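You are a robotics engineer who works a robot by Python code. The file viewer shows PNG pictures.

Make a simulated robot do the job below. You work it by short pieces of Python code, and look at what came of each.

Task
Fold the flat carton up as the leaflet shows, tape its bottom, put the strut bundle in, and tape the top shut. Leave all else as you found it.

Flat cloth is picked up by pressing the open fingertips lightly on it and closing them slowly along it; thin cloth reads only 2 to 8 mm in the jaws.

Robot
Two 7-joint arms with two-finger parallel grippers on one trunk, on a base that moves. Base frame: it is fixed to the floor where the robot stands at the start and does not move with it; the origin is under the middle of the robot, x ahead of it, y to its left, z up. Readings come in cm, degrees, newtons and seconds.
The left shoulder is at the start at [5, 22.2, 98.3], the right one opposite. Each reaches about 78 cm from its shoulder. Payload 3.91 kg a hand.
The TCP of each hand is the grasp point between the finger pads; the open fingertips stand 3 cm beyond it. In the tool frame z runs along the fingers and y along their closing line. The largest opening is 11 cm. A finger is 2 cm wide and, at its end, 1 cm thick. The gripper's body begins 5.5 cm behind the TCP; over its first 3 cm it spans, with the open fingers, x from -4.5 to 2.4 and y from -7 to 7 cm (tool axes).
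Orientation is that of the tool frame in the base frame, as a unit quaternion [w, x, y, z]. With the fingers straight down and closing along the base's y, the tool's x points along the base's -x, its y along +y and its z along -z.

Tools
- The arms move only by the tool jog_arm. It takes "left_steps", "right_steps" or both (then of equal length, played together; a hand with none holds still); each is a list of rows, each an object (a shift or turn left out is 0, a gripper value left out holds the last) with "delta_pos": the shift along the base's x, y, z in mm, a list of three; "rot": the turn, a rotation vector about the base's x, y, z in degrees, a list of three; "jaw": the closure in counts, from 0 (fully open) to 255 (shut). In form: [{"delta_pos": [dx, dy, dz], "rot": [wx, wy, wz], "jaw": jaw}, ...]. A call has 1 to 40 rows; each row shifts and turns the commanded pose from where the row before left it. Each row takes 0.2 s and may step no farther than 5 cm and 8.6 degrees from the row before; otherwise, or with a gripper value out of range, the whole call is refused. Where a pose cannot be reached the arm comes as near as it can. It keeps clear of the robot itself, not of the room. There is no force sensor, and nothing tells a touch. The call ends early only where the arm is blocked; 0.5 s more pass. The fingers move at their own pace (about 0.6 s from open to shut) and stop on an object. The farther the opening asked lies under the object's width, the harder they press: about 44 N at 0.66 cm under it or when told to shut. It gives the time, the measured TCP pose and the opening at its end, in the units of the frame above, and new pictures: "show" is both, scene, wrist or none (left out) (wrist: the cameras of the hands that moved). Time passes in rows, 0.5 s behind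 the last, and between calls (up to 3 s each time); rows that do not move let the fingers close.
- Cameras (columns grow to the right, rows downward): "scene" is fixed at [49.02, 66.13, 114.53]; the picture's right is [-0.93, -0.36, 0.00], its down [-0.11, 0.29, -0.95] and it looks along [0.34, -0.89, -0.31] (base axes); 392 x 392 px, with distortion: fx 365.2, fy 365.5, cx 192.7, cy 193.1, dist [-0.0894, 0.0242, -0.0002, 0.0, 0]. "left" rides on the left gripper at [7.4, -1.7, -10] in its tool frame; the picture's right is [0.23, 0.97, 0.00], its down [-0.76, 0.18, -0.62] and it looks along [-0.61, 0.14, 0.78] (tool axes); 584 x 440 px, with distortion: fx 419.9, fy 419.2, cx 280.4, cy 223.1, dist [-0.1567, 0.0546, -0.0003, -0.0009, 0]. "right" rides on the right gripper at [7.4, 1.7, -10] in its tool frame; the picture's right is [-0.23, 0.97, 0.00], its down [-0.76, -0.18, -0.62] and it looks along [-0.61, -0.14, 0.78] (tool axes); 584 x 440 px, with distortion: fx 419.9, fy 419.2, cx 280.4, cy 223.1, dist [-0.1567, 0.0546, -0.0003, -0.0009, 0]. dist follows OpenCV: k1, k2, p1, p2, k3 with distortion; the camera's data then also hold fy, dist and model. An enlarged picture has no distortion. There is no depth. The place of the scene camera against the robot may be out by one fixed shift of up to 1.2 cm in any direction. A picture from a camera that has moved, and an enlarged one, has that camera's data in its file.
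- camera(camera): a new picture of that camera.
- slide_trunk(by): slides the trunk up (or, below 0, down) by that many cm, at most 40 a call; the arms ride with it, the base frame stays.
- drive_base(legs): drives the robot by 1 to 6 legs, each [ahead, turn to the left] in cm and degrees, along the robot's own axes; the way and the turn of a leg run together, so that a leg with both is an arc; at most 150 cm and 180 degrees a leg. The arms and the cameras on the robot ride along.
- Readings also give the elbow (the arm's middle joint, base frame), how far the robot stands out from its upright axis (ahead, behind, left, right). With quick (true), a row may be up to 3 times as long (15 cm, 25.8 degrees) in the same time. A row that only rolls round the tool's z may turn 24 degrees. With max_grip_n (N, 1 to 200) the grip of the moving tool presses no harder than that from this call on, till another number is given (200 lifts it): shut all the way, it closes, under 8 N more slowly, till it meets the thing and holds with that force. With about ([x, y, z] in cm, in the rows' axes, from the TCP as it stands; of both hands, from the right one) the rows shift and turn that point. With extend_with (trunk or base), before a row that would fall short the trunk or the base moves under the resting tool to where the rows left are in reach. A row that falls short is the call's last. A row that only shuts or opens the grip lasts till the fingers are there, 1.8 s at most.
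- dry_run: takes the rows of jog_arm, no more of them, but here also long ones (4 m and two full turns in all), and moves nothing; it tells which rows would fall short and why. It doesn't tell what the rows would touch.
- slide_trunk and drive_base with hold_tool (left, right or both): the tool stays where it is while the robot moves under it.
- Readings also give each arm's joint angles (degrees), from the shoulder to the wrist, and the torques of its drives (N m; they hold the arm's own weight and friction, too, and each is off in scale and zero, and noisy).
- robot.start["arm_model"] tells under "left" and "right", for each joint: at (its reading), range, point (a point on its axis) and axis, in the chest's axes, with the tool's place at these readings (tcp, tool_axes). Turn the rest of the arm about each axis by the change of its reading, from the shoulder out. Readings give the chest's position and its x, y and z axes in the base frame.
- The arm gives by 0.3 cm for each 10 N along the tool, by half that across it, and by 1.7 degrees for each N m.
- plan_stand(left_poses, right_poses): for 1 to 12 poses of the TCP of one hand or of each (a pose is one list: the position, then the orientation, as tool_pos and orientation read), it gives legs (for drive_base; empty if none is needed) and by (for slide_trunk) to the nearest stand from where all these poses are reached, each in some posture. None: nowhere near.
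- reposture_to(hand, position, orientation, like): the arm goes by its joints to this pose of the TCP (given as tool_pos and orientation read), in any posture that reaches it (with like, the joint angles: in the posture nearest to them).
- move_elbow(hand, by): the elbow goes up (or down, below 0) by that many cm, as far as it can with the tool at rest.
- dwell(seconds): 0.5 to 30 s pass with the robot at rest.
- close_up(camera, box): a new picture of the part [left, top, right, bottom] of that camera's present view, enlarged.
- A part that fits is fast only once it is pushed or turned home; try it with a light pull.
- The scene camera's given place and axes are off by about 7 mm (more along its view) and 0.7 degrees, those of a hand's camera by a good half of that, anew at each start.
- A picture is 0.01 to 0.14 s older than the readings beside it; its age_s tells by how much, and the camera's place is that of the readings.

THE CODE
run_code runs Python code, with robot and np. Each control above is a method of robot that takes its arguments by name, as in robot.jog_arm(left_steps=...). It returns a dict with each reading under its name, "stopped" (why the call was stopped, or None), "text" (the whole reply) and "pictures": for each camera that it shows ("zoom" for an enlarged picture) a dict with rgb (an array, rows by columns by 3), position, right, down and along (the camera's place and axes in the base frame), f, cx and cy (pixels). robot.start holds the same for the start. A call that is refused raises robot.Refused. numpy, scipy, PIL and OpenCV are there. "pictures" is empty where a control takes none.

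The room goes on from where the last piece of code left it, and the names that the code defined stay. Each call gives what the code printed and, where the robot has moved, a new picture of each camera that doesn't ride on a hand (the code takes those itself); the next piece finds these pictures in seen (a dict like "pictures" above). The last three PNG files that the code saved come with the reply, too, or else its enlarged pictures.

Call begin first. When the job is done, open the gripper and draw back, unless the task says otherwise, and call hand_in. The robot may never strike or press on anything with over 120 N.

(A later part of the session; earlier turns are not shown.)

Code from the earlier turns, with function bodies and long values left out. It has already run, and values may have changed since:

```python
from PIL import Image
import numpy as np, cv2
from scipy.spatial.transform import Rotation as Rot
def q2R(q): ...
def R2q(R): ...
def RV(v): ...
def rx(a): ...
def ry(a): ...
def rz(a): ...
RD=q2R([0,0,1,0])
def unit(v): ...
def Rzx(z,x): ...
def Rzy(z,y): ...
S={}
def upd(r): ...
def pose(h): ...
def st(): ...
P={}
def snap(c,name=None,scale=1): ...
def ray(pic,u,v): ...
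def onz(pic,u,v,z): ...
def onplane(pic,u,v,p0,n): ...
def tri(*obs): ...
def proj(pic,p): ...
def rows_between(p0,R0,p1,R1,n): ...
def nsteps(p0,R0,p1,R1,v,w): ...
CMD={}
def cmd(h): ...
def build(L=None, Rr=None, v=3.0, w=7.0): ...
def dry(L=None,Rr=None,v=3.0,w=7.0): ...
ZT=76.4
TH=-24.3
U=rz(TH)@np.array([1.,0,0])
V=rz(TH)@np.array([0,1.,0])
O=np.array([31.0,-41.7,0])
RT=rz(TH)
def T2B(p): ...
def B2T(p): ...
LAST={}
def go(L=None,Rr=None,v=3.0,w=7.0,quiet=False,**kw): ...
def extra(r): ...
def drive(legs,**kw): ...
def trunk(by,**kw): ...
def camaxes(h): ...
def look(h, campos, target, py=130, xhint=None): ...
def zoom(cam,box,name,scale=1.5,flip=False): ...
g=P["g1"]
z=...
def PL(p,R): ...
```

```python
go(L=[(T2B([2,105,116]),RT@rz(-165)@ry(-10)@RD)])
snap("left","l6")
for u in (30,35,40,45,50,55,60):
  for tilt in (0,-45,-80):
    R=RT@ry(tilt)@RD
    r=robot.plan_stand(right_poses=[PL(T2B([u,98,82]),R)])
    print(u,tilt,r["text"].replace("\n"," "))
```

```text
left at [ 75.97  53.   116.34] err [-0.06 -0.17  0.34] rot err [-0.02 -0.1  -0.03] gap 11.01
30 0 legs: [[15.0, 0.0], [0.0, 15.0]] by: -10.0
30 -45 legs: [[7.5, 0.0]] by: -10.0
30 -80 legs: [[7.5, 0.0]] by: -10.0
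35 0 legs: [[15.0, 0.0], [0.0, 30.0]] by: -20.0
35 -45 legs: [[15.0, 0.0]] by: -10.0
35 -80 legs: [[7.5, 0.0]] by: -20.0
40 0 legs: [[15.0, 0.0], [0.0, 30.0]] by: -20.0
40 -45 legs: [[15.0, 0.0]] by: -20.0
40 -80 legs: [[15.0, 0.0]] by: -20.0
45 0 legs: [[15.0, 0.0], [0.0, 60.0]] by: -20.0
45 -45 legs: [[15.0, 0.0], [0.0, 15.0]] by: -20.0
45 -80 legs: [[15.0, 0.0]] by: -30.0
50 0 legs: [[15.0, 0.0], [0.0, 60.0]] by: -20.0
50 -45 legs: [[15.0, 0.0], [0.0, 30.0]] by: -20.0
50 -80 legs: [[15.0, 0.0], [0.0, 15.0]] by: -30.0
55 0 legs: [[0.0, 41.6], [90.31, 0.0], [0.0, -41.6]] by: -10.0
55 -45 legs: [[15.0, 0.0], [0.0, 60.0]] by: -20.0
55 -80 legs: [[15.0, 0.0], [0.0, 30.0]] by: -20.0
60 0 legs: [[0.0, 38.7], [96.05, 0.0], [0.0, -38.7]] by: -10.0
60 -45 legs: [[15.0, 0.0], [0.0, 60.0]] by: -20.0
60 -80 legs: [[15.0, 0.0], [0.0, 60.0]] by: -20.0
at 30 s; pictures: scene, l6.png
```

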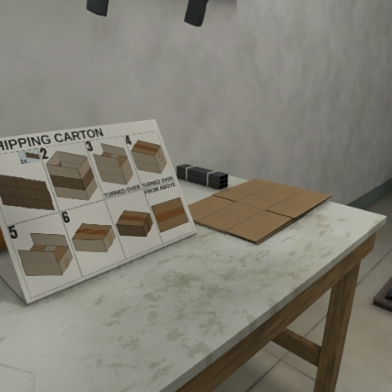

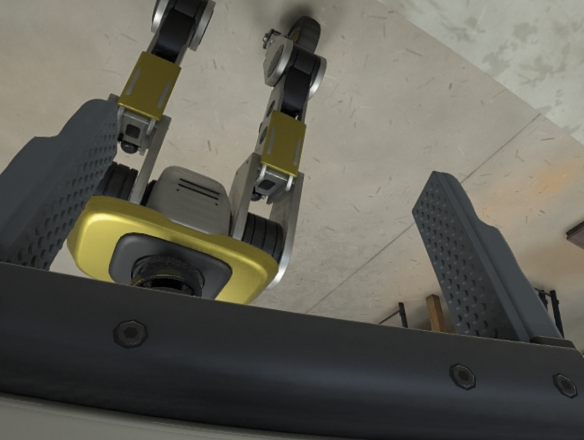

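```python
go(L=[(T2B([0,125,122]),RT@rz(-60)@ry(-10)@RD),(T2B([-5,135,125]),RT@rz(65)@ry(-50)@RD)])
snap("left","l7")
z=zoom("left",[0,0,584,440],"g1",flip=True)
st()
```

```text
left at [ 82.05  83.38 125.48] err [ 0.05 -0.02  0.48] rot err [-0.05  0.02  0.08] gap 11.01
left p [ 82.05  83.38 125.48] x [-0.49 -0.42 -0.77] y [-0.65  0.76 -0.  ] z [ 0.58  0.5  -0.64] gap 11.01 
   q [164.5, 54.9, -128.3, 133.2, 93.3, -115.7, 118.3] el [68.21, 102.61, 138.05]
right p [ 66.29  31.74 121.76] x [-0.86  0.38 -0.34] y [ 0.4   0.91 -0.01] z [ 0.31 -0.15 -0.94] gap 11.01 
   q [-30.2, 129.4, 62.0, 119.8, 113.0, -82.5, 61.4] el [36.19, 18.42, 137.28]
t 37.3 base [39.82, 65.19, -23.8] chest [39.52, 65.14, 120.32] stopped None
at 37 s; pictures: scene, l7.png, g1.png
```

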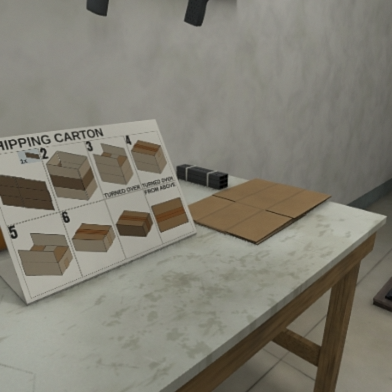

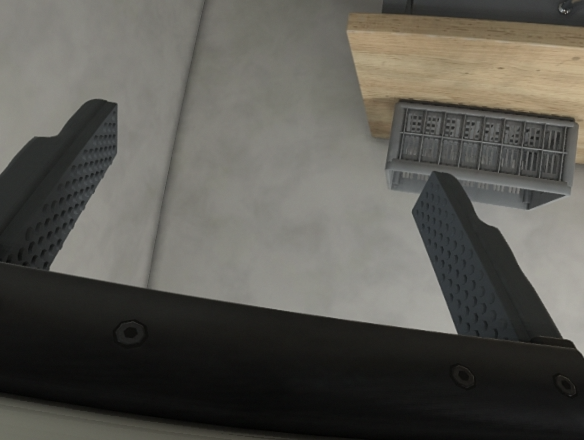

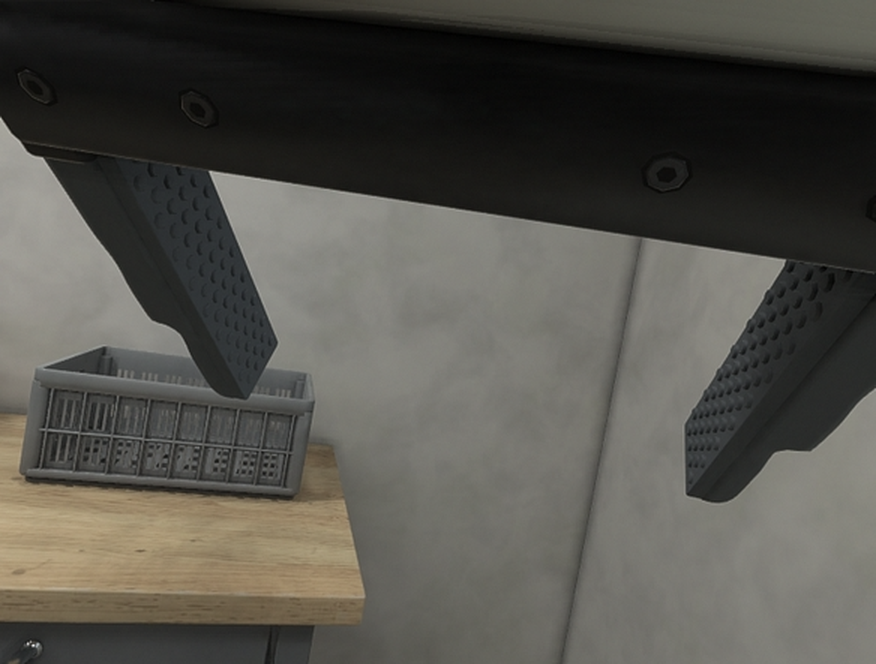

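```python
def RB(): return rz(S["robot x, y, heading"][2])
def R2B(p):
    x,y,h=S["robot x, y, heading"]; return np.array([x,y,0])+rz(h)@np.array(p,float)
def B2R(p):
    x,y,h=S["robot x, y, heading"]; return rz(h).T@(np.array(p,float)-np.array([x,y,0]))
def baseT():
    x,y,h=S["robot x, y, heading"]; t=B2T([x,y,0]); return t[0],t[1],h-TH
def wrap(a): return (a+180)%360-180
def legs_to(pts,final=None,back=False):
    u,v,h=baseT(); legs=[]
    for pt in pts:
        b=pt[2] if len(pt)>2 else back
        a=np.degrees(np.arctan2(pt[1]-v,pt[0]-u)); d=float(np.hypot(pt[1]-v,pt[0]-u))
        if b: a+=180; d=-d
        legs+= [[0,float(wrap(a-h))],[d,0]]; u,v,h=pt[0],pt[1],a
    if final is not None: legs.append([0,float(wrap(final-h))])
    return [l for l in legs if abs(l[0])>0.05 or abs(l[1])>0.2]
go(L=[(R2B([32,17,118]),RB()@ry(-25)@RD)],Rr=[(R2B([32,-17,118]),RB()@ry(-25)@RD)])
print(S["stands out"])
lg=legs_to([(-25,146),(2,159)],0); print(lg)
drive(lg)
snap("right","r5")
```

```text
left at [ 75.9   67.55 118.48] err [-0.06 -0.28  0.48] rot err [-0.16  0.14  0.12] gap 11.01
right at [ 62.06  36.62 118.02] err [-0.18 -0.1   0.02] rot err [0.06 0.21 0.28] gap 11.01
[34.6, 29.3, 51.2, 51.0]
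[[0, 75.81151383510553], [46.26461513676479, 0], [0, -50.601560054294254], [29.966648127543394, 0], [0, -25.709953780811276]]
base 98.91 102.39 -23.5 table [  2.6  159.27] 0.8000000000000007 stopped None
at 51 s; pictures: scene, r5.png
```

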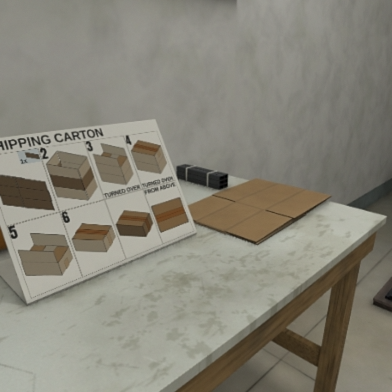

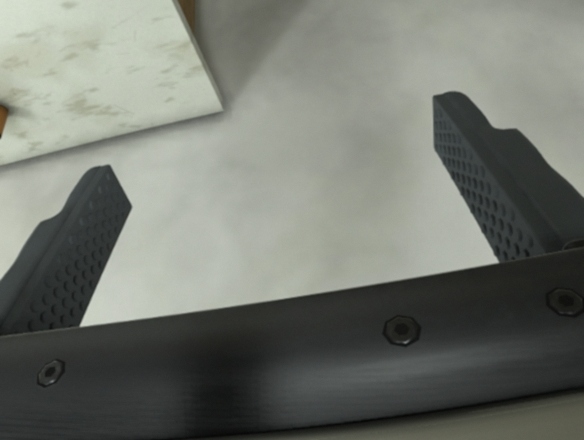

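```python
print(B2T(onz(P["r5"],222,110,ZT)),B2T(onz(P["r5"],177,0,ZT)))
def endof(legs):
    u,v,h=baseT()
    for d,a in legs:
        if abs(a)<1e-6 or abs(d)<1e-6:
            u+=d*np.cos(np.radians(h)); v+=d*np.sin(np.radians(h)); h+=a
        else:
            r_=d/np.radians(a); u+=r_*(np.sin(np.radians(h+a))-np.sin(np.radians(h))); v-=r_*(np.cos(np.radians(h+a))-np.cos(np.radians(h))); h+=a
    return np.array([u,v,h])
for h in("right","left"):
  for tilt in (0,-15,-30,-45):
    for flip in (0,180):
        R=RT@rz(-81)@ry(tilt)@rz(flip)@RD
        r=robot.plan_stand(**{h+"_poses":[PL(T2B([62,75,79]),R),PL(T2B([62,77,95]),R)]})
        print(h,tilt,flip,r["text"].replace("\n"," "), endof(r["legs"]) if r["legs"] is not None else None)
```

```text
[ 73.24 129.81  76.4 ] [ 52.67 130.64  76.4 ]
right 0 0 legs: None by: None None
right 0 180 legs: None by: None None
right -15 0 legs: None by: None None
right -15 180 legs: None by: None None
right -30 0 legs: None by: None None
right -30 180 legs: None by: None None
right -45 0 legs: [[37.5, 0.0]] by: -20.0 [ 40.09 159.79   0.8 ]
right -45 180 legs: [[37.5, 0.0]] by: -20.0 [ 40.09 159.79   0.8 ]
left 0 0 legs: None by: None None
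left 0 180 legs: None by: None None
left -15 0 legs: None by: None None
left -15 180 legs: None by: None None
left -30 0 legs: None by: None None
left -30 180 legs: None by: None None
left -45 0 legs: None by: None None
left -45 180 legs: None by: None None
at 51 s; pictures: scene
```

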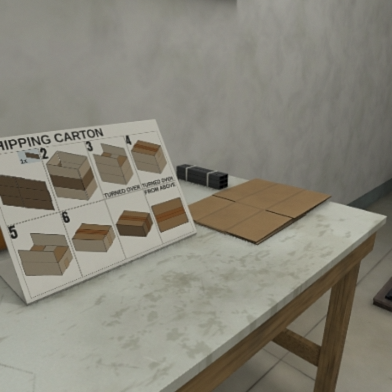

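```python
from scipy.optimize import least_squares
AM=robot.start["arm_model"]
def fk(h,q,allp=False):
    m=AM[h]; R=np.eye(3); t=np.zeros(3); pts=[];axs=[]
    for i in range(7):
        a=np.array(m["axis"][i]); p=np.array(m["point"][i])
        pts.append(R@p+t); axs.append(R@a)
        Ri=Rot.from_rotvec(a/np.linalg.norm(a)*np.radians(q[i]-m["at"][i])).as_matrix()
        t=R@(p-Ri@p)+t; R=R@Ri
    tcp=R@np.array(m["tcp"])+t; Rt=R@np.array(m["tool_axes"]).T
    return (tcp,Rt,np.array(pts),np.array(axs)) if allp else (tcp,Rt)
def chest(stand=None):
    if stand is None: return np.array(S["chest position"],float),np.array(S["chest axes"],float).T
    u,v,hd,z=stand; return T2B([u,v,z]),rz(hd+TH)
def ik1(h,pc,Rc,q0,iters=60,margin=2):
    rg=np.array(AM[h]["range"]); lo=rg[:,0]+margin; hi=rg[:,1]-margin
    q=np.clip(np.array(q0,float),lo,hi)
    for it in range(iters):
        p,R,pts,axs=fk(h,q,True)
        e=np.r_[pc-p,20*Rot.from_matrix(Rc@R.T).as_rotvec()]
        if np.linalg.norm(e)<0.02: break
        J=np.r_[np.cross(axs,p-pts).T,20*axs.T]
        free=np.ones(7,bool)
        for k in range(3):
            Jf=J*free
            dq=np.degrees(Jf.T@np.linalg.solve(Jf@Jf.T+2.0*np.eye(6),e))
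            bad=((q<=lo+1e-6)&(dq<0))|((q>=hi-1e-6)&(dq>0))
            if not bad.any(): break
            free&=~bad
        m=np.abs(dq).max()
        if m>20: dq*=20/m
        q=np.clip(q+dq,lo,hi)
    return q,float(np.linalg.norm(e))
rng=np.random.default_rng(0)
def qmargin(h,q):
    rg=np.array(AM[h]["range"]); return float(np.minimum(q-rg[:,0],rg[:,1]-q).min())
def ik(h,p,R,stand=None,n=12,q0=None):
    c,Rc=chest(stand); pc=Rc.T@(np.array(p)-c); Rl=Rc.T@R
    rg=np.array(AM[h]["range"]); sols=[]
    for k in range(n):
        s0=(q0 if q0 is not None else S[h+"_joint angles"]) if k==0 else rng.uniform(rg[:,0],rg[:,1])
        q,e=ik1(h,pc,Rl,s0)
        if e<0.2: sols.append((qmargin(h,q),q,c+Rc@fk(h,q,True)[2][3]))
    sols.sort(key=lambda s:-s[0]); return sols
for h in("left","right"):
    p,R=fk(h,S[h+"_joint angles"]); c,Rc=chest(); print(c+Rc@p,pose(h)[0])
    p,R,pts,axs=fk(h,[0,0,0,0,0,0,0],True); print(p,pts)
for z in (50,60,70,80): print(z,(rz(-23.8).T@(onz(P["l6"],297,232,z)-[39.82,65.19,0])))
for stand in [(38,155,0,100),(38,154,10,100),(38,155,0,108),(38,155,0,95)]:
    for tilt in (-20,-30,-40,-50):
        so=ik("right",T2B([62,75,79]),RT@rz(-81)@ry(tilt)@RD,stand,n=6)
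        print(stand,tilt,[(round(s[0]),s[1].round()) for s in so[:1]])
```

```text
[135.26 105.29 118.49] [135.34 105.19 118.47]
[  5.03  22.23 -77.55] [[  5.    15.78   0.  ]
 [  5.    22.22   0.  ]
 [  5.    22.23  -8.93]
 [  7.01  22.22 -29.76]
 [  5.02  22.22 -38.97]
 [  5.02  22.23 -58.55]
 [  5.03  22.23 -64.05]]
[121.49  74.31 117.91] [121.56  74.22 117.89]
[  4.99 -22.21 -77.56] [[  5.   -15.78   0.  ]
 [  5.   -22.22   0.  ]
 [  5.   -22.22  -8.94]
 [  7.   -22.22 -29.76]
 [  4.99 -22.21 -38.97]
 [  4.99 -22.21 -58.56]
 [  4.99 -22.21 -64.06]]
50 [-30.41 -34.2   50.  ]
60 [-20.2  -28.64  60.  ]
70 [ -9.98 -23.08  70.  ]
80 [  0.24 -17.52  80.  ]
(38, 155, 0, 100) -20 [(37, array([-29.,  79.,  42.,  51.,  63., -78.,  36.]))]
(38, 155, 0, 100) -30 [(37, array([  -1.,  110.,  -49.,   64.,  -70.,   37., -129.]))]
(38, 155, 0, 100) -40 [(36, array([-30.,  64.,  52.,  74.,  34., -72.,  46.]))]
(38, 155, 0, 100) -50 [(37, array([-29.,  58.,  51.,  80.,  22., -67.,  51.]))]
(38, 154, 10, 100) -20 [(28, array([-37.,  64.,  76.,  56.,  42., -87.,  27.]))]
(38, 154, 10, 100) -30 [(31, array([  55.,  116.,  -92.,   68.,  -88.,   44., -128.]))]
(38, 154, 10, 100) -40 [(50, array([ 64.,  43.,  97.,  77., -48., -62., -34.]))]
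(38, 154, 10, 100) -50 [(44, array([ 14.,  37.,  85.,  84., -12., -71.,  -1.]))]
(38, 155, 0, 108) -20 [(42, array([ -4.,  68.,  28.,  46.,  49., -73.,  32.]))]
(38, 155, 0, 108) -30 [(45, array([-13.,  61.,  39.,  59.,  36., -70.,  38.]))]
(38, 155, 0, 108) -40 [(49, array([-17.,  55.,  43.,  68.,  24., -64.,  44.]))]
(38, 155, 0, 108) -50 [(43, array([-23.,  53.,  41.,  73.,  15., -57.,  55.]))]
(38, 155, 0, 95) -20 [(36, array([ 83.,  46.,  80.,  52., -71., -79., -15.]))]
(38, 155, 0, 95) -30 [(33, array([ 130.,  104., -114.,   65.,   55.,  -78.,   43.]))]
(38, 155, 0, 95) -40 [(34, array([-32.,  67.,  59.,  75.,  36., -78.,  44.]))]
(38, 155, 0, 95) -50 [(35, array([-31.,  61.,  57.,  82.,  25., -73.,  48.]))]
at 51 s; pictures: none, as the robot has not moved
```

```python
Rg=RT@rz(-85)@ry(-20)@RD
L=[(R2B([22,30,105]),RB()@rz(20)@ry(-10)@RD)];Rr=[(R2B([18,-55,118]),Rg)]
dry(L=L,Rr=Rr)
go(L=L,Rr=Rr)
st();print(S["stands out"])
```

```text
left hand would fall short: row 4, 5, 6, 7, 8, 9, 10, 11, 12, 13, 14 (row 4: joint 4 at its end (1 is at the shoulder); short by 0.5 cm and 0.0 degrees; the last pose is in reach with the trunk moved by -15.0 cm; with extend_with the robot looks for a place from which the rows are in reach)
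NOTE: None left hand out of reach, approached as far as the arm can: row 4 (row 4: joint 4 at its end (1 is at the shoulder); short by 0.6 cm and 0.0 degrees)
left p [134.32 109.4  114.99] x [-0.89  0.29 -0.36] y [ 0.31  0.95 -0.01] z [ 0.34 -0.12 -0.93] gap 11.01 
   q [141.9, 62.4, -108.4, 144.0, 105.3, -85.6, 83.6] el [131.76, 140.34, 132.27]
right p [113.35  65.52 118.26] x [-0.61  0.69 -0.4 ] y [0.74 0.67 0.02] z [ 0.28 -0.28 -0.92] gap 11.01 
   q [14.0, 118.8, 22.9, 142.9, 113.3, -82.6, 81.1] el [82.71, 57.16, 135.44]
t 53.1 base [98.91, 102.39, -23.5] chest [98.79, 102.72, 120.27] stopped None
left p [134.32 109.4  114.99] x [-0.89  0.29 -0.36] y [ 0.31  0.95 -0.01] z [ 0.34 -0.12 -0.93] gap 11.01 
   q [141.9, 62.4, -108.4, 144.0, 105.3, -85.6, 83.6] el [131.76, 140.34, 132.27]
right p [113.35  65.52 118.26] x [-0.61  0.69 -0.4 ] y [0.74 0.67 0.02] z [ 0.28 -0.28 -0.92] gap 11.01 
   q [14.0, 118.8, 22.9, 142.9, 113.3, -82.6, 81.1] el [82.71, 57.16, 135.44]
t 53.1 base [98.91, 102.39, -23.5] chest [98.79, 102.72, 120.27] stopped None
[32.7, 29.3, 54.0, 55.0]
at 53 s; pictures: scene
```

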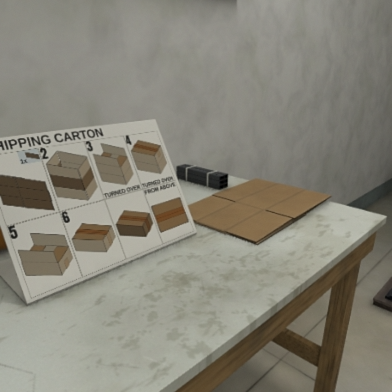

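```python
_go=go
def mv(L=None,Rr=None,v=3.0,w=7.0,quiet=False,**kw):
    out,cur=build(L,Rr,v,w)
    n=len(next(iter(out.values())))
    if n>40:
        out,cur=build(L,Rr,max(v,4.5),8)
        if len(next(iter(out.values())))>40: out,cur=build(L,Rr,15,25)
    r=robot.dry_run(**{h+"_steps":out[h] for h in out})
    if "every row is in reach" not in r["text"]:
        print("DRY:",r["text"]); raise RuntimeError("dry run failed")
    ok=go(L,Rr,v,w,quiet,**kw)
    if not ok: raise RuntimeError("move failed")
    return ok
mv(L=[(R2B([30,38,118]),RB()@rz(30)@ry(-15)@RD),(R2B([18,55,118]),RB()@rz(70)@ry(-15)@RD)],Rr=[(R2B([26,-45,118]),RT@rz(-60)@ry(-20)@RD),(R2B([18,-58,118]),Rg)])
st();print(S["stands out"])
```

```text
left at [137.42 145.56 118.22] err [ 0.07 -0.09  0.22] rot err [-0.43  0.16  0.3 ] gap 11.01
right at [ 92.42  42.31 117.9 ] err [ 0.13  0.29 -0.1 ] rot err [ 0.1   0.54 -0.06] gap 11.01
left p [137.42 145.56 118.22] x [-0.66 -0.71 -0.25] y [-0.73  0.68 -0.  ] z [ 0.17  0.18 -0.97] gap 11.01 
   q [68.7, 128.4, -47.5, 116.1, 100.3, -99.7, 63.3] el [107.42, 149.48, 127.66]
right p [ 92.42  42.31 117.9 ] x [ 0.31  0.89 -0.34] y [ 0.94 -0.33 -0.01] z [-0.12 -0.32 -0.94] gap 11.01 
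   q [57.4, 131.7, -46.8, 113.7, 96.7, -92.5, 75.8] el [71.46, 64.82, 131.34]
t 57.3 base [98.91, 102.39, -23.5] chest [98.8, 102.63, 120.25] stopped None
[29.3, 29.3, 58.4, 60.2]
at 57 s; pictures: scene
```

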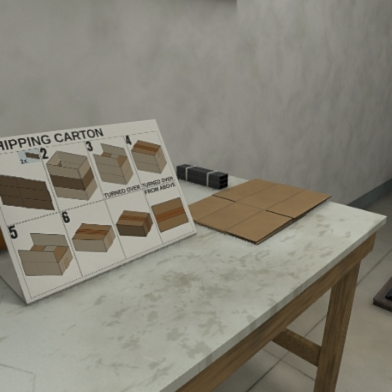

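```python
lg=legs_to([(38,157)],0); print(lg)
drive(lg)
snap("right","r6")
p,R=look("right",T2B([58,95,125]),T2B([58,82,79]),py=120,xhint=U)
print(B2T(p),RT.T@R)
print(ik("right",p,R,n=3)[:1])
```

```text
[[0, -4.468913113996052], [35.47441277088689, 0], [0, 3.668913113996041]]
base 129.37 86.03 -24.6 table [ 37.09 156.89] -0.3000000000000007 stopped None 
[ 57.46  89.12 113.92] [[-0.04  1.    0.09]
 [ 0.99  0.03  0.15]
 [ 0.15  0.09 -0.99]]
[(12.050475501161728, array([  52.26,  110.23,  -47.65,   62.74,  108.09, -102.95,   48.27]), array([107.83,  40.6 , 126.8 ]))]
at 60 s; pictures: scene, r6.png
```

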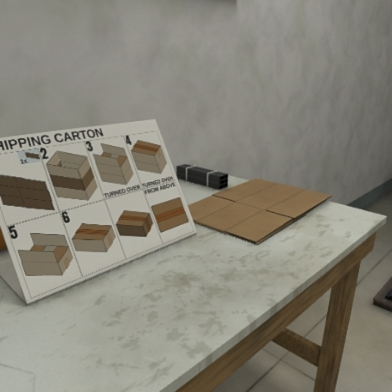

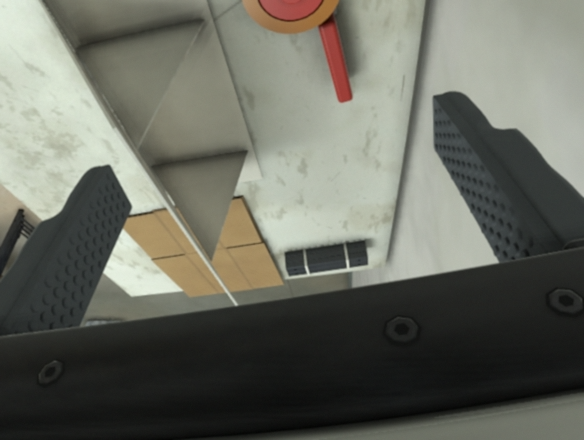

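```python
mv(Rr=[(T2B([57,98,112]),RT@rz(-85)@ry(3)@RD)])
snap("right","r7")
print(proj(P["r7"],[T2B([61,97,82]),T2B([63,67,78]),T2B([52,87,80])]))
```

```text
right at [123.22  24.09 111.96] err [-0.06 -0.07 -0.04] rot err [-0.06 -0.13 -0.08] gap 11.01
[[330.51  32.55]
 [359.56 253.8 ]
 [253.76 135.42]]
at 62 s; pictures: scene, r7.png
```

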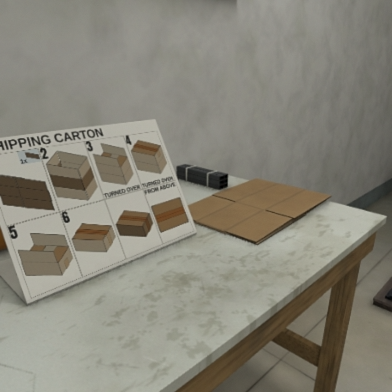

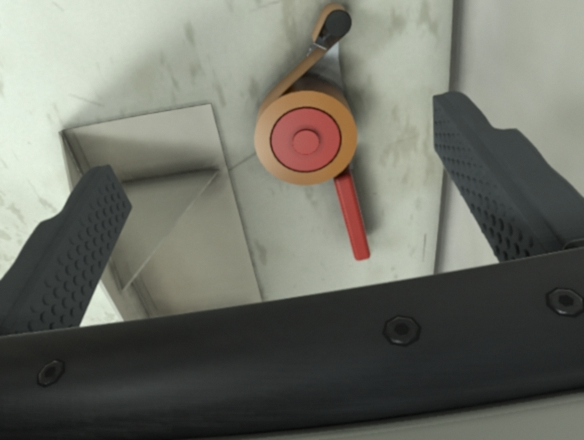

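```python
def rectify(pic,org,ax_r,ax_up,rr,ur,ppc=20,name="rect",step=5,rsign=1):
    # image right = ax_r (coordinate values rr[0]..rr[1], may be descending), image up = ax_up
    W=int(abs(rr[1]-rr[0])*ppc);H=int(abs(ur[1]-ur[0])*ppc)
    a=np.linspace(rr[0],rr[1],W,endpoint=False); b=np.linspace(ur[1],ur[0],H,endpoint=False)
    A,B=np.meshgrid(a,b)
    pts=np.array(org)+A.reshape(-1,1)*ax_r+B.reshape(-1,1)*ax_up-pic["position"]
    M=np.linalg.inv(np.c_[pic["right"],pic["down"],pic["along"]])
    c=pts@M.T; x=c[:,0]/c[:,2]; y=c[:,1]/c[:,2]
    d=np.array(pic.get("dist",np.zeros(5)),float); r2=x*x+y*y; k=1+d[0]*r2+d[1]*r2*r2
    uu=pic["f"]*(x*k+2*d[2]*x*y+d[3]*(r2+2*x*x))+pic["cx"]; vv=pic.get("fy",pic["f"])*(y*k+d[2]*(r2+2*y*y)+2*d[3]*x*y)+pic["cy"]
    uu[c[:,2]<=0]=-10
    im=cv2.remap(np.ascontiguousarray(pic["rgb"]),uu.reshape(H,W).astype(np.float32),vv.reshape(H,W).astype(np.float32),cv2.INTER_CUBIC)
    ov=im.copy()
    for g_ in np.arange(np.ceil(min(rr)/step)*step,max(rr),step):
        X=int(round((g_-rr[0])/(rr[1]-rr[0])*W)); cv2.line(ov,(X,0),(X,H),(0,255,255),1); cv2.putText(im,"%g"%g_,(X+2,12),0,0.45,(0,0,255),1);cv2.putText(ov,"%g"%g_,(X+2,12),0,0.45,(0,0,255),1)
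    for g_ in np.arange(np.ceil(min(ur)/step)*step,max(ur),step):
        Y=int(round((ur[1]-g_)/(ur[1]-ur[0])*H)); cv2.line(ov,(0,Y),(W,Y),(0,255,255),1); cv2.putText(im,"%g"%g_,(2,Y-2),0,0.45,(0,0,255),1);cv2.putText(ov,"%g"%g_,(2,Y-2),0,0.45,(0,0,255),1)
    Image.fromarray(cv2.addWeighted(im,0.7,ov,0.3,0)).save(name+".png")
EZ=np.array([0,0,1.])
def top(pic,z,ur,vr,ppc=20,name="rect",step=5):
    rectify(pic,O+z*EZ,V,U,(vr[1],vr[0]),ur,ppc,name,step)
z=zoom("right",[220,0,420,270],"gtop")
top(z,82,(48,68),(62,102),22,"a")
top(z,76.7,(48,68),(62,102),22,"b")
```

```text
at 62 s; pictures: gtop.png, a.png, b.png
```

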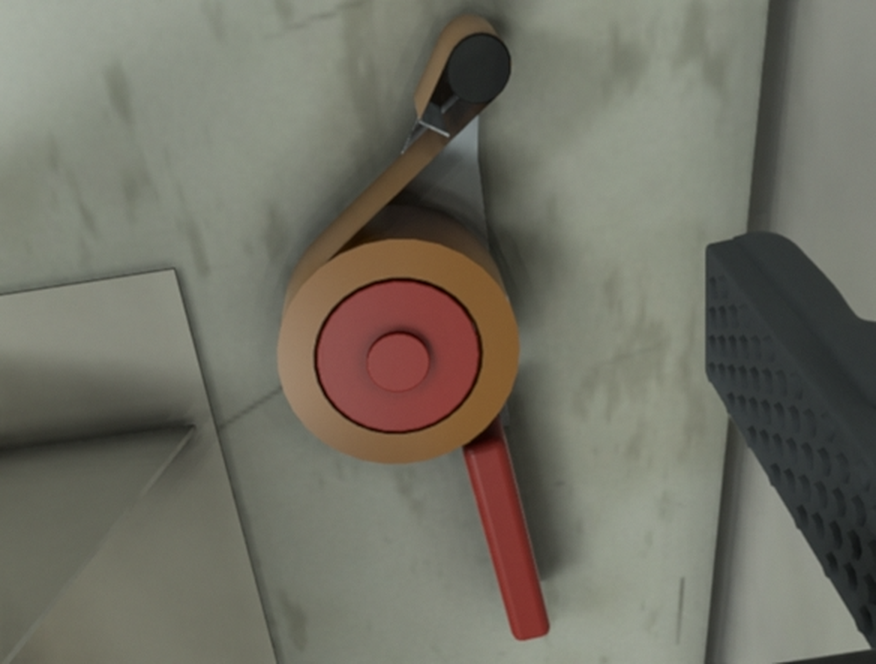

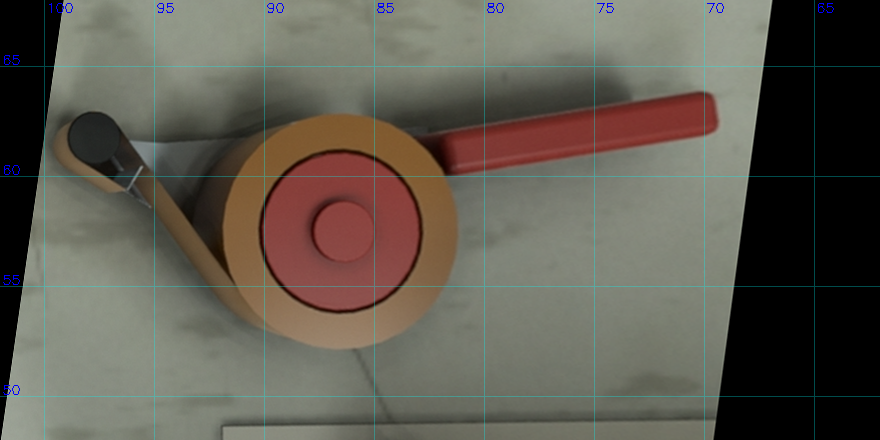

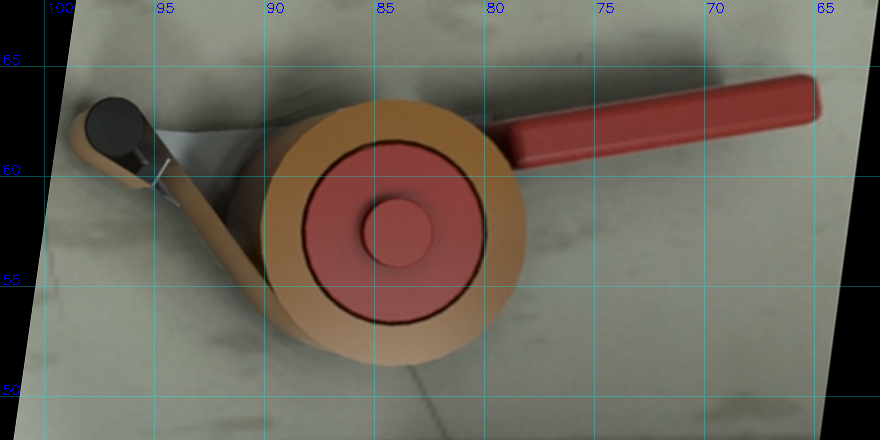

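```python
gt=P["gtop"]
for nm,a,b in [("roller top",(169,241),(479,68)),("hub",(475,258),(398,361)),("handle end far top",(738,133),(548,630)),("handle end near top",(759,152),(514,637)),("blade back top",(233,254),(448,136)),("tooth top",(225,279),(418,122)),("leaf foot",(482,582),(175,269))]:
    p,e=tri((g,*a),(gt,*b)); print(nm,B2T(p),e)
for tilt in (-5,-10,-15,-20,-25):
  for zc in (102,108,112):
    so=ik("right",T2B([61.6,77.5,79.5]),RT@rz(-81.4)@ry(tilt)@RD,(37.1,156.9,-0.3,zc),n=1)
    print(tilt,zc,[(round(s[0]),s[1].round(),B2T(s[2])) for s in so[:1]])
```

```text
roller top [61.76 97.3  81.4 ] [0.36, 0.36]
hub [57.44 85.93 81.65] [0.33, 0.33]
handle end far top [64.11 67.4  79.58] [0.3, 0.3]
handle end near top [62.15 67.64 80.02] [0.21, 0.21]
blade back top [60.42 95.07 81.39] [0.32, 0.32]
tooth top [59.31 95.75 81.25] [0.3, 0.3]
leaf foot [47.26 89.71 76.12] [0.27, 0.27]
-5 102 [(6, array([ 74.,  74., -61.,   8.,  75., -82.,  15.]), array([ 51.79, 106.54, 100.19]))]
-5 108 []
-5 112 []
-10 102 [(31, array([ 59.,  86., -65.,  33.,  89., -76.,  28.]), array([ 45.76, 105.1 , 100.62]))]
-10 108 [(23, array([ 58.,  80., -81.,  25., 104., -67.,  25.]), array([ 47.84, 105.6 , 104.63]))]
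-10 112 [(6, array([ 54.,  70., -88.,   8., 118., -65.,  15.]), array([ 51.68, 107.33, 105.  ]))]
-15 102 [(42, array([ 57.,  91., -70.,  44.,  91., -69.,  36.]), array([ 43.22, 104.85, 101.9 ]))]
-15 108 [(37, array([ 57.,  87., -84.,  39., 102., -59.,  34.]), array([ 45.04, 105.04, 106.15]))]
-15 112 [(30, array([ 54.,  81., -91.,  32., 112., -54.,  30.]), array([ 47.05, 105.51, 108.21]))]
-20 102 [(51, array([ 56.,  95., -73.,  53.,  89., -63.,  42.]), array([ 41.52, 104.84, 102.9 ]))]
-20 108 [(46, array([ 56.,  90., -86.,  48.,  97., -53.,  42.]), array([ 43.35, 104.87, 107.16]))]
-20 112 [(41, array([ 55.,  86., -93.,  43., 104., -47.,  40.]), array([ 45.2 , 105.11, 109.49]))]
-25 102 [(49, array([ 55.,  98., -76.,  60.,  85., -57.,  49.]), array([ 40.27, 104.92, 103.68]))]
-25 108 [(53, array([ 55.,  93., -87.,  55.,  90., -48.,  50.]), array([ 42.17, 104.83, 107.9 ]))]
-25 112 [(48, array([ 54.,  89., -94.,  50.,  95., -41.,  50.]), array([ 43.99, 104.94, 110.29]))]
at 62 s; pictures: none, as the robot has not moved
```

```python
def jaw_of(gap): return int(round(255*(1-gap/11.0)))
trunk(-14)
print(S["stands out"])
Rg=RT@rz(-81.4)@ry(-15)@RD
pg=T2B([61.9,76.8,80.2])
mv(Rr=[(pg-Rg[:,2]*9,Rg,jaw_of(5.5))],v=2.5)
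st()
snap("right","r8")
print(proj(P["r8"],[pg+Rg[:,2]*k for k in (-6,-3,0,3)]))
```

```text
chest [129.66, 86.12, 106.52] stopped None 
[29.3, 29.3, 58.4, 64.7]
right at [119.68   4.94  88.49] err [ 0.03 -0.13 -0.4 ] rot err [ 0.06 -0.08  0.21] gap 5.47
left p [168.76 128.56 104.32] x [-0.67 -0.69 -0.26] y [-0.72  0.7  -0.  ] z [ 0.18  0.18 -0.97] gap 11.01 
   q [69.1, 128.4, -47.9, 116.5, 99.9, -99.8, 63.4] el [139.06, 133.0, 114.11]
right p [119.68   4.94  88.49] x [ 0.26  0.93 -0.26] y [ 0.96 -0.27  0.  ] z [-0.07 -0.25 -0.97] gap 5.47 
   q [52.2, 97.0, -60.4, 52.0, 89.1, -74.5, 38.7] el [112.2, 37.14, 108.46]
t 66.0 base [129.38, 86.03, -24.6] chest [129.66, 86.13, 106.52] stopped None
[[277.68 170.66]
 [277.9  132.32]
 [278.07 103.76]
 [278.2   81.74]]
at 66 s; pictures: scene, r8.png
```

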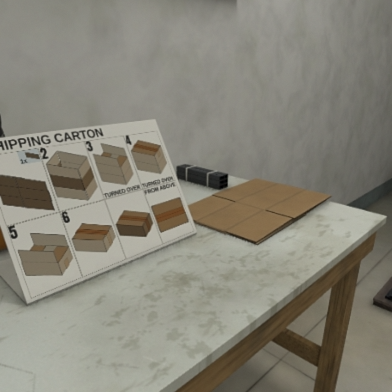

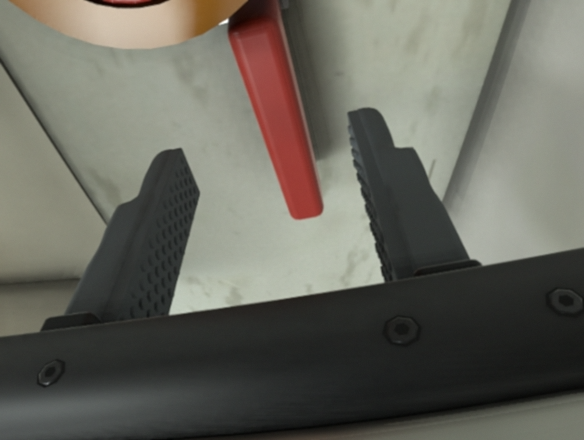

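```python
r8=P["r8"]
for a,b in [((294,219),(514,638)),((322,215),(548,632)),((232,32),(466,447))]:
    p,e=tri((r8,*a),(gt,*b)); print(B2T(p),e)
top(r8,80,(55,68),(64,86),35,"a",step=2)
```

```text
[62.19 68.16 80.41] [0.06, 0.06]
[63.98 68.56 80.62] [0.01, 0.01]
[60.31 80.53 80.04] [0.02, 0.02]
at 66 s; pictures: a.png
```

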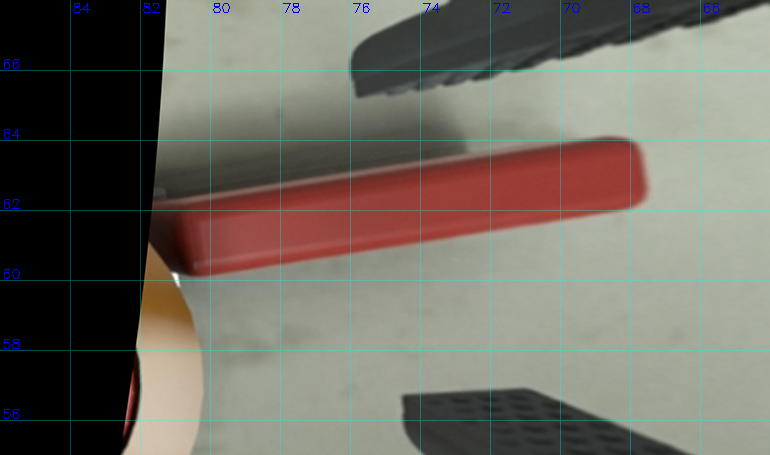

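```python
def fix(*hs):
    tg={h:CMD[h] for h in hs}
    for h in hs: CMD.pop(h)
    go(L=[tg["left"]] if "left" in tg else None,Rr=[tg["right"]] if "right" in tg else None)
def grip(h,jaw,n=1,**kw):
    r=upd(robot.jog_arm(**{h+"_steps":[{"jaw":int(jaw)}]*n},**kw)); print(h,"gap",S[h+"_finger_gap"],"pos",B2T(pose(h)[0]),r["stopped"],extra(r))
pg=T2B([61.6,77.9,80.3])
mv(Rr=[(pg-Rg[:,2]*5,Rg)],v=2)
fix("right")
mv(Rr=[(pg,Rg)],v=1)
snap("right","r9")
tq0=S["right_joint torques"]
grip("right",255)
print(tq0,S["right_joint torques"])
snap("right","r10")
GUN_HOME=pose("right"); GUN_STAND=baseT(); GUN_Q=S["right_joint angles"]; print(GUN_HOME,GUN_STAND)
```

```text
right at [119.36   5.1   84.84] err [-0.19 -0.09 -0.29] rot err [ 0.06 -0.1   0.05] gap 5.47
right at [119.57   5.19  85.16] err [ 0.02 -0.    0.03] rot err [ 0.06 -0.08  0.21] gap 5.47
right at [119.22   3.93  80.52] err [ 0.02 -0.02  0.22] rot err [ 0.06 -0.08  0.21] gap 5.47
right gap 2.18 pos [61.63 77.9  80.54] None 
[4.11, 15.87, 4.41, -1.27, -0.09, 0.2, -0.05] [4.77, 15.13, 4.24, -1.63, -0.18, 0.05, -0.07]
(array([119.23,   3.94,  80.54]), array([[ 0.26,  0.96, -0.07],
       [ 0.93, -0.27, -0.25],
       [-0.26,  0.  , -0.97]])) (np.float64(37.10112533076455), np.float64(156.89832312421603), -0.3000000000000007)
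at 69 s; pictures: scene, r9.png, r10.png
```

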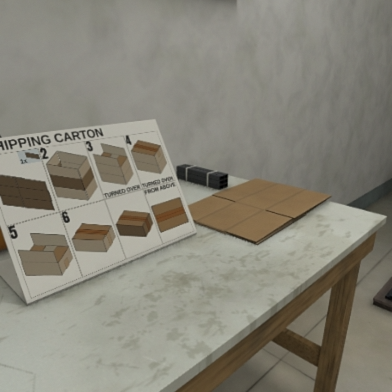

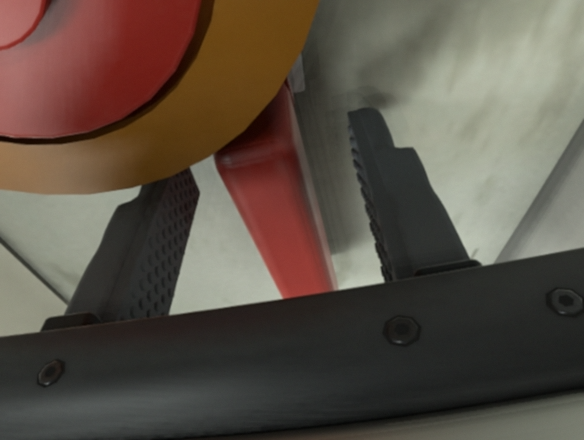

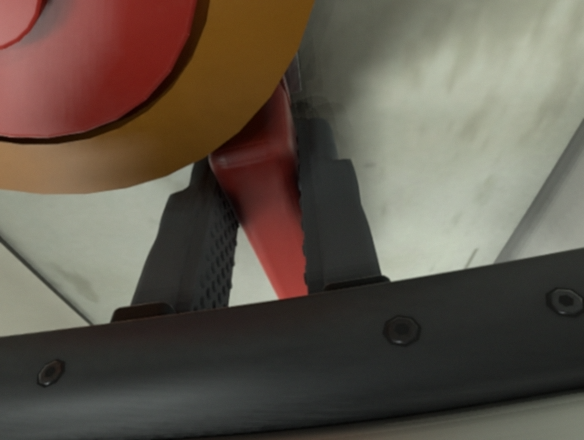

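```python
mv(Rr=[(pg+[0,0,3],Rg)],v=0.7)
print(S["right_joint torques"])
snap("right","r11")
```

```text
right at [119.16   3.82  83.45] err [-0.04 -0.13  0.15] rot err [0.1  0.24 0.17] gap 2.18
[4.61, 17.05, 5.01, -1.16, -0.1, 0.08, -0.06]
at 71 s; pictures: scene, r11.png
```

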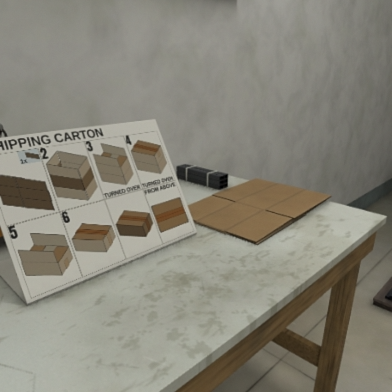

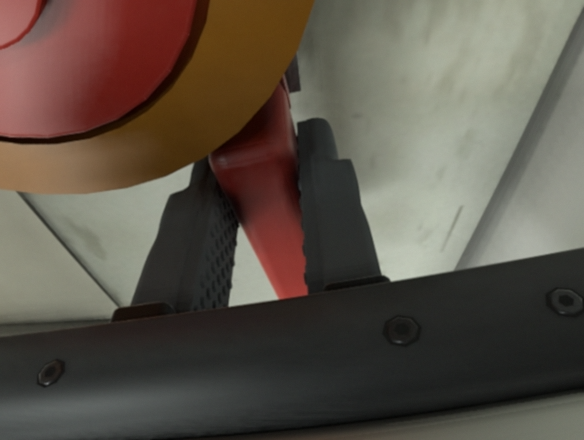

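```python
mv(Rr=[(pg+[0,0,10],Rg),(T2B([58,88,100]),Rg)],v=2)
trunk(14)
print(B2T(pose("right")[0]))
drive([[-33,0]])
snap("right","r12")
st()
```

```text
right at [120.2   14.62 100.09] err [ 0.13 -0.02  0.09] rot err [0.18 0.16 0.27] gap 2.18
chest [129.61, 86.1, 120.42] stopped None 
[ 58.19  88.15 114.03]
base 100.12 99.51 -23.7 table [  4.89 157.14] 0.6000000000000014 stopped None 
left p [139.05 141.91 118.19] x [-0.67 -0.7  -0.25] y [-0.72  0.69 -0.  ] z [ 0.18  0.18 -0.97] gap 11.01 
   q [69.1, 128.4, -48.0, 116.4, 99.9, -99.7, 63.3] el [109.25, 146.24, 127.72]
right p [ 91.03  27.89 114.05] x [ 0.25  0.93 -0.26] y [ 0.97 -0.26 -0.  ] z [-0.07 -0.25 -0.97] gap 2.18 
   q [62.8, 114.9, -54.7, 83.9, 87.8, -92.4, 53.3] el [75.76, 55.6, 126.78]
t 79.0 base [100.12, 99.51, -23.7] chest [100.16, 99.25, 120.59] stopped None
at 79 s; pictures: scene, r12.png
```

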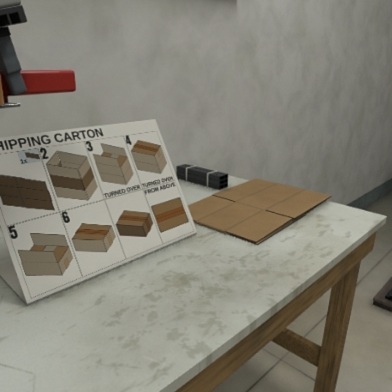

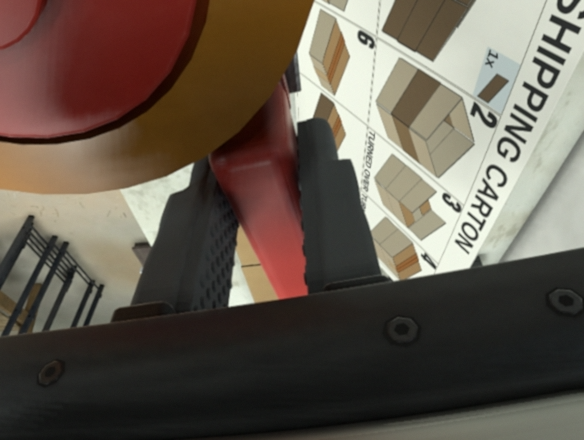

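```python
mv(Rr=[(T2B([18,80,112]),Rg)],v=2)
trunk(-14)
pk=T2B([18,78,80.6])
mv(Rr=[(pk+[0,0,4],Rg)],v=2)
fix("right")
z=zoom("scene",[0,200,192,392],"a")
mv(Rr=[(pk,Rg)],v=0.7)
z=zoom("scene",[0,200,192,392],"b")
snap("right","r13")
```

```text
right at [ 80.6   23.56 112.23] err [ 0.27 -0.25  0.23] rot err [0.01 0.15 0.02] gap 2.18
chest [99.9, 99.4, 106.66] stopped None 
right at [79.43 22.14 84.45] err [-0.07  0.16 -0.15] rot err [ 0.07 -0.09  0.14] gap 2.18
right at [79.58 21.91 84.82] err [ 0.08 -0.07  0.22] rot err [-0.28 -0.11 -0.35] gap 2.18
right at [79.57 21.86 80.69] err [ 0.07 -0.12  0.09] rot err [-0.25  0.07 -0.21] gap 2.18
at 87 s; pictures: scene, a.png, b.png, r13.png
```

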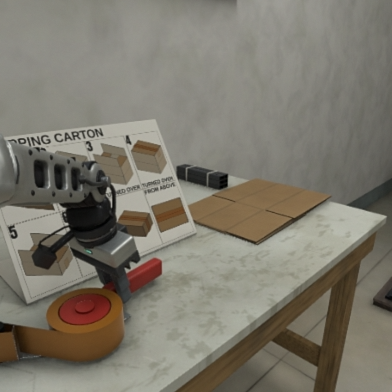

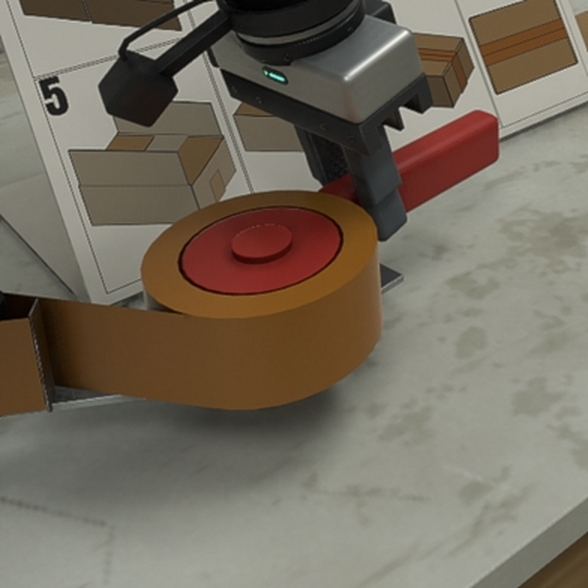

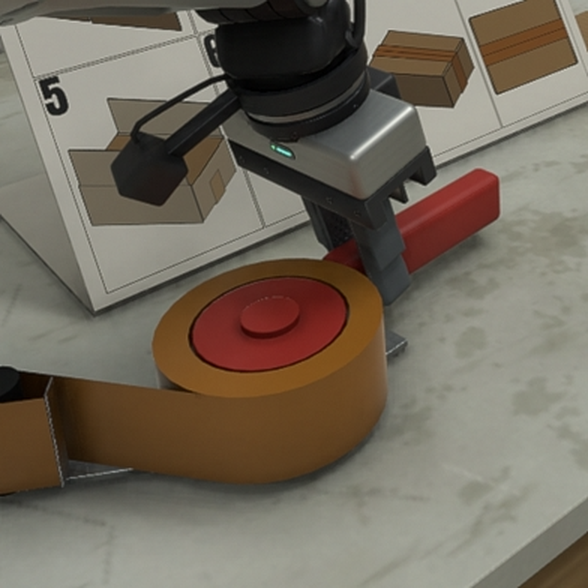

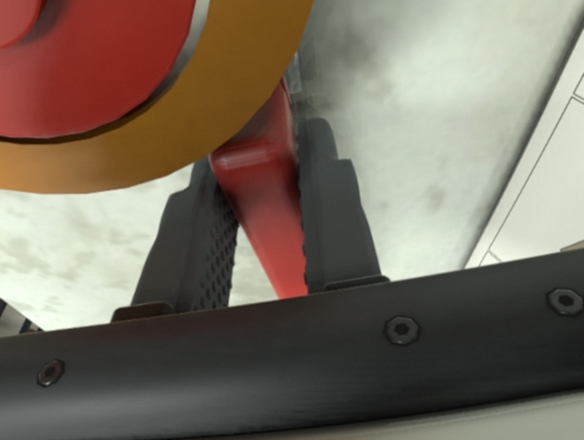

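```python
mv(Rr=[(pk+[0,0,-0.15],Rg)],v=0.7)
grip("right",jaw_of(5.5))
mv(Rr=[(pk-Rg[:,2]*8,Rg),(T2B([20,100,102]),Rg)],v=2.5)
trunk(14)
mv(L=[(R2B([32,38,118]),RB()@rz(30)@ry(-15)@RD,0),(R2B([36,20,118]),RB()@ry(-25)@RD,0)],Rr=[(R2B([30,-42,118]),RT@rz(-40)@ry(-20)@RD,0),(R2B([36,-20,118]),RB()@ry(-25)@RD,0)])
lg=legs_to([(-25,146,True),(-40,100,True)]); print(lg)
drive(lg)
```

```text
right at [79.44 21.9  80.58] err [-0.06 -0.08  0.13] rot err [-0.09  0.04 -0.28] gap 2.18
right gap 5.52 pos [18.13 77.92 80.55] None 
right at [ 90.4   41.11 102.08] err [ 0.02 -0.1   0.08] rot err [-0.25  0.07 -0.21] gap 5.52
chest [100.18, 99.43, 120.68] stopped None 
left at [141.17 103.54 117.93] err [ 0.08  0.18 -0.07] rot err [ 0.19  0.07 -0.01] gap 11.01
right at [125.23  66.59 117.92] err [ 0.22 -0.15 -0.08] rot err [0.03 0.1  0.18] gap 10.96
[[0, 19.862354083310322], [-31.865437175425452, 0], [0, 51.477173980490505], [-48.38388161361178, 0]]
base 94.76 99.66 -3.9 table [ -0.06 155.07] 20.400000000000002 stopped stopped in leg 2: the robot was blocked (the scanner: something stands in the base's way); the commanded pose is now the measured one stopped in leg 2: the robot was blocked (the scanner: something stands in the base's way); the commanded pose is now the measured one
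at 104 s; pictures: scene
```

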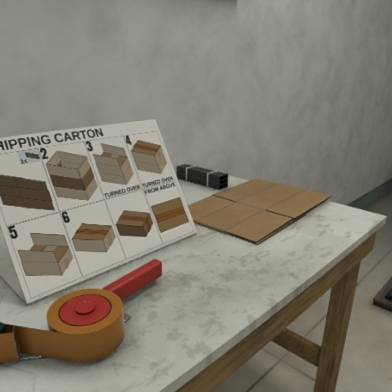

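```python
lg=legs_to([(-32,155,True),(-42,100,True)]); print(lg)
drive(lg)
```

```text
[[0, -20.26703227842259], [-31.939489195069076, 0], [0, 79.56218580965657], [-55.90169943749474, 0]]
base 32.76 67.66 54.9 table [-43.4 100.4] 79.2 stopped None
at 113 s; pictures: scene
```

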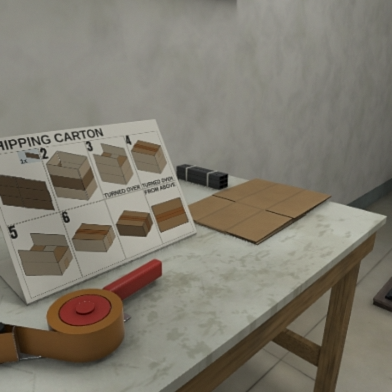

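```python
lg=legs_to([(-48,22,True),(-36,22)]); print(lg)
drive(lg)
pl,Rl=look("left",T2B([12,32,125]),T2B([28,24,77]),py=130,xhint=V)
pr,Rr_=look("right",T2B([12,8,125]),T2B([28,16,77]),py=130,xhint=V)
print(B2T(pl),B2T(pr))
mv(L=[(T2B([15,35,112]),RT@ry(0)@RD)],Rr=[(T2B([15,5,112]),RT@ry(0)@RD)])
snap("left","l8");snap("right","r14")
st()
```

```text
[[0, 7.4412818734014365], [-78.53021901387513, 0], [0, -86.64128187340144], [12.0, 0]]
base 6.52 -6.71 -24.8 table [-36.71  21.82] -0.5 stopped None 
[ 18.13  30.51 114.14] [ 18.12   9.46 114.13]
DRY: left hand would fall short: row 5, 6 (row 5: joint 1, 2 at its end (1 is at the shoulder); short by 0.3 cm and 0.0 degrees; another posture of the arm reaches the last pose; with extend_with the robot looks for a place from which the rows are in reach)
right hand would fall short: row 6 (row 6: joint 1, 2 at its end (1 is at the shoulder); short by 1.3 cm and 2.0 degrees; another posture of the arm reaches the last pose; with extend_with the robot looks for a place from which the rows are in reach)
Traceback (most recent call last):
  File "code34", line 7, in <module>
    mv(L=[(T2B([15,35,112]),RT@ry(0)@RD)],Rr=[(T2B([15,5,112]),RT@ry(0)@RD)])
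    ~~^^^^^^^^^^^^^^^^^^^^^^^^^^^^^^^^^^^^^^^^^^^^^^^^^^^^^^^^^^^^^^^^^^^^^^^
  File "code21", line 11, in mv
    print("DRY:",r["text"]); raise RuntimeError("dry run failed")
                             ^^^^^^^^^^^^^^^^^^^^^^^^^^^^^^^^^^^^
RuntimeError: dry run failed
at 123 s; pictures: scene
```

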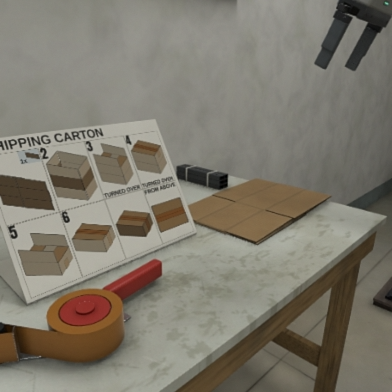

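```python
st()
for h,p in (("left",T2B([12,35,112])),("right",T2B([12,5,112]))):
    for s_ in ik(h,p,RT@RD,n=14)[:8]: print(h,round(s_[0]),s_[1].round(),B2R(s_[2]))
```

```text
left p [ 48.22  -3.12 117.83] x [-0.83  0.37 -0.42] y [ 0.41  0.91 -0.  ] z [ 0.38 -0.17 -0.91] gap 11.01 
   q [-13.2, 133.4, 38.6, 132.7, 110.6, -63.0, 65.8] el [34.85, 27.69, 141.43]
right p [ 31.66 -39.66 117.96] x [-0.83  0.37 -0.42] y [ 0.41  0.91 -0.  ] z [ 0.38 -0.17 -0.91] gap 10.96 
   q [-14.3, 134.4, 39.5, 132.0, 110.7, -62.3, 65.5] el [-0.18, -49.95, 141.62]
t 122.6 base [6.52, -6.71, -24.8] chest [6.87, -6.55, 120.87] stopped None
left 2 [ 138.   14. -145.   86.  -36.   66. -143.] [ 26.14  28.59 141.22]
left 2 [  86.   28.  -65.   86.   85. -113.   57.] [ 32.39  34.77 119.9 ]
right 27 [ 115.   34. -107.   87.  110.  -88.   49.] [ 28.8  -37.16 131.07]
right 16 [ 103.   36.  -89.   88.  -80.   99. -128.] [ 29.97 -37.73 126.37]
right 10 [  95.   35.  -77.   87.   93. -105.   53.] [ 30.66 -37.42 123.26]
right 3 [  87.   33.  -66.   88.   86. -112.   53.] [ 31.26 -36.57 120.16]
at 123 s; pictures: none, as the robot has not moved
```

```python
def repost(h,p,R,like=None):
    kw={} if like is None else {"like":[float(x) for x in like]}
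    r=upd(robot.reposture_to(hand=h,position=[float(x) for x in p],orientation=R2q(R),**kw)); LAST["r"]=r
    CMD[h]=(np.array(p,float),R); print(h,"reposture",r["stopped"],extra(r),"err",pose(h)[0]-p,S[h+"_joint angles"])
    if r["stopped"]: CMD.pop(h); raise RuntimeError("reposture stopped")
QN=[115,34,-107,87,110,-88,49]
repost("right",T2B([12,5,112]),RT@RD,QN)
repost("left",T2B([12,37,112]),RT@RD,QN)
snap("left","l8");snap("right","r14")
```

```text
right reposture None  err [ 0.07 -0.03 -0.07] [111.6, 34.9, -102.7, 86.6, 107.7, -91.3, 49.6]
left reposture None  err [ 0.13 -0.05 -0.03] [112.2, 32.7, -103.5, 86.7, 108.6, -90.2, 52.4]
at 133 s; pictures: scene, l8.png, r14.png
```

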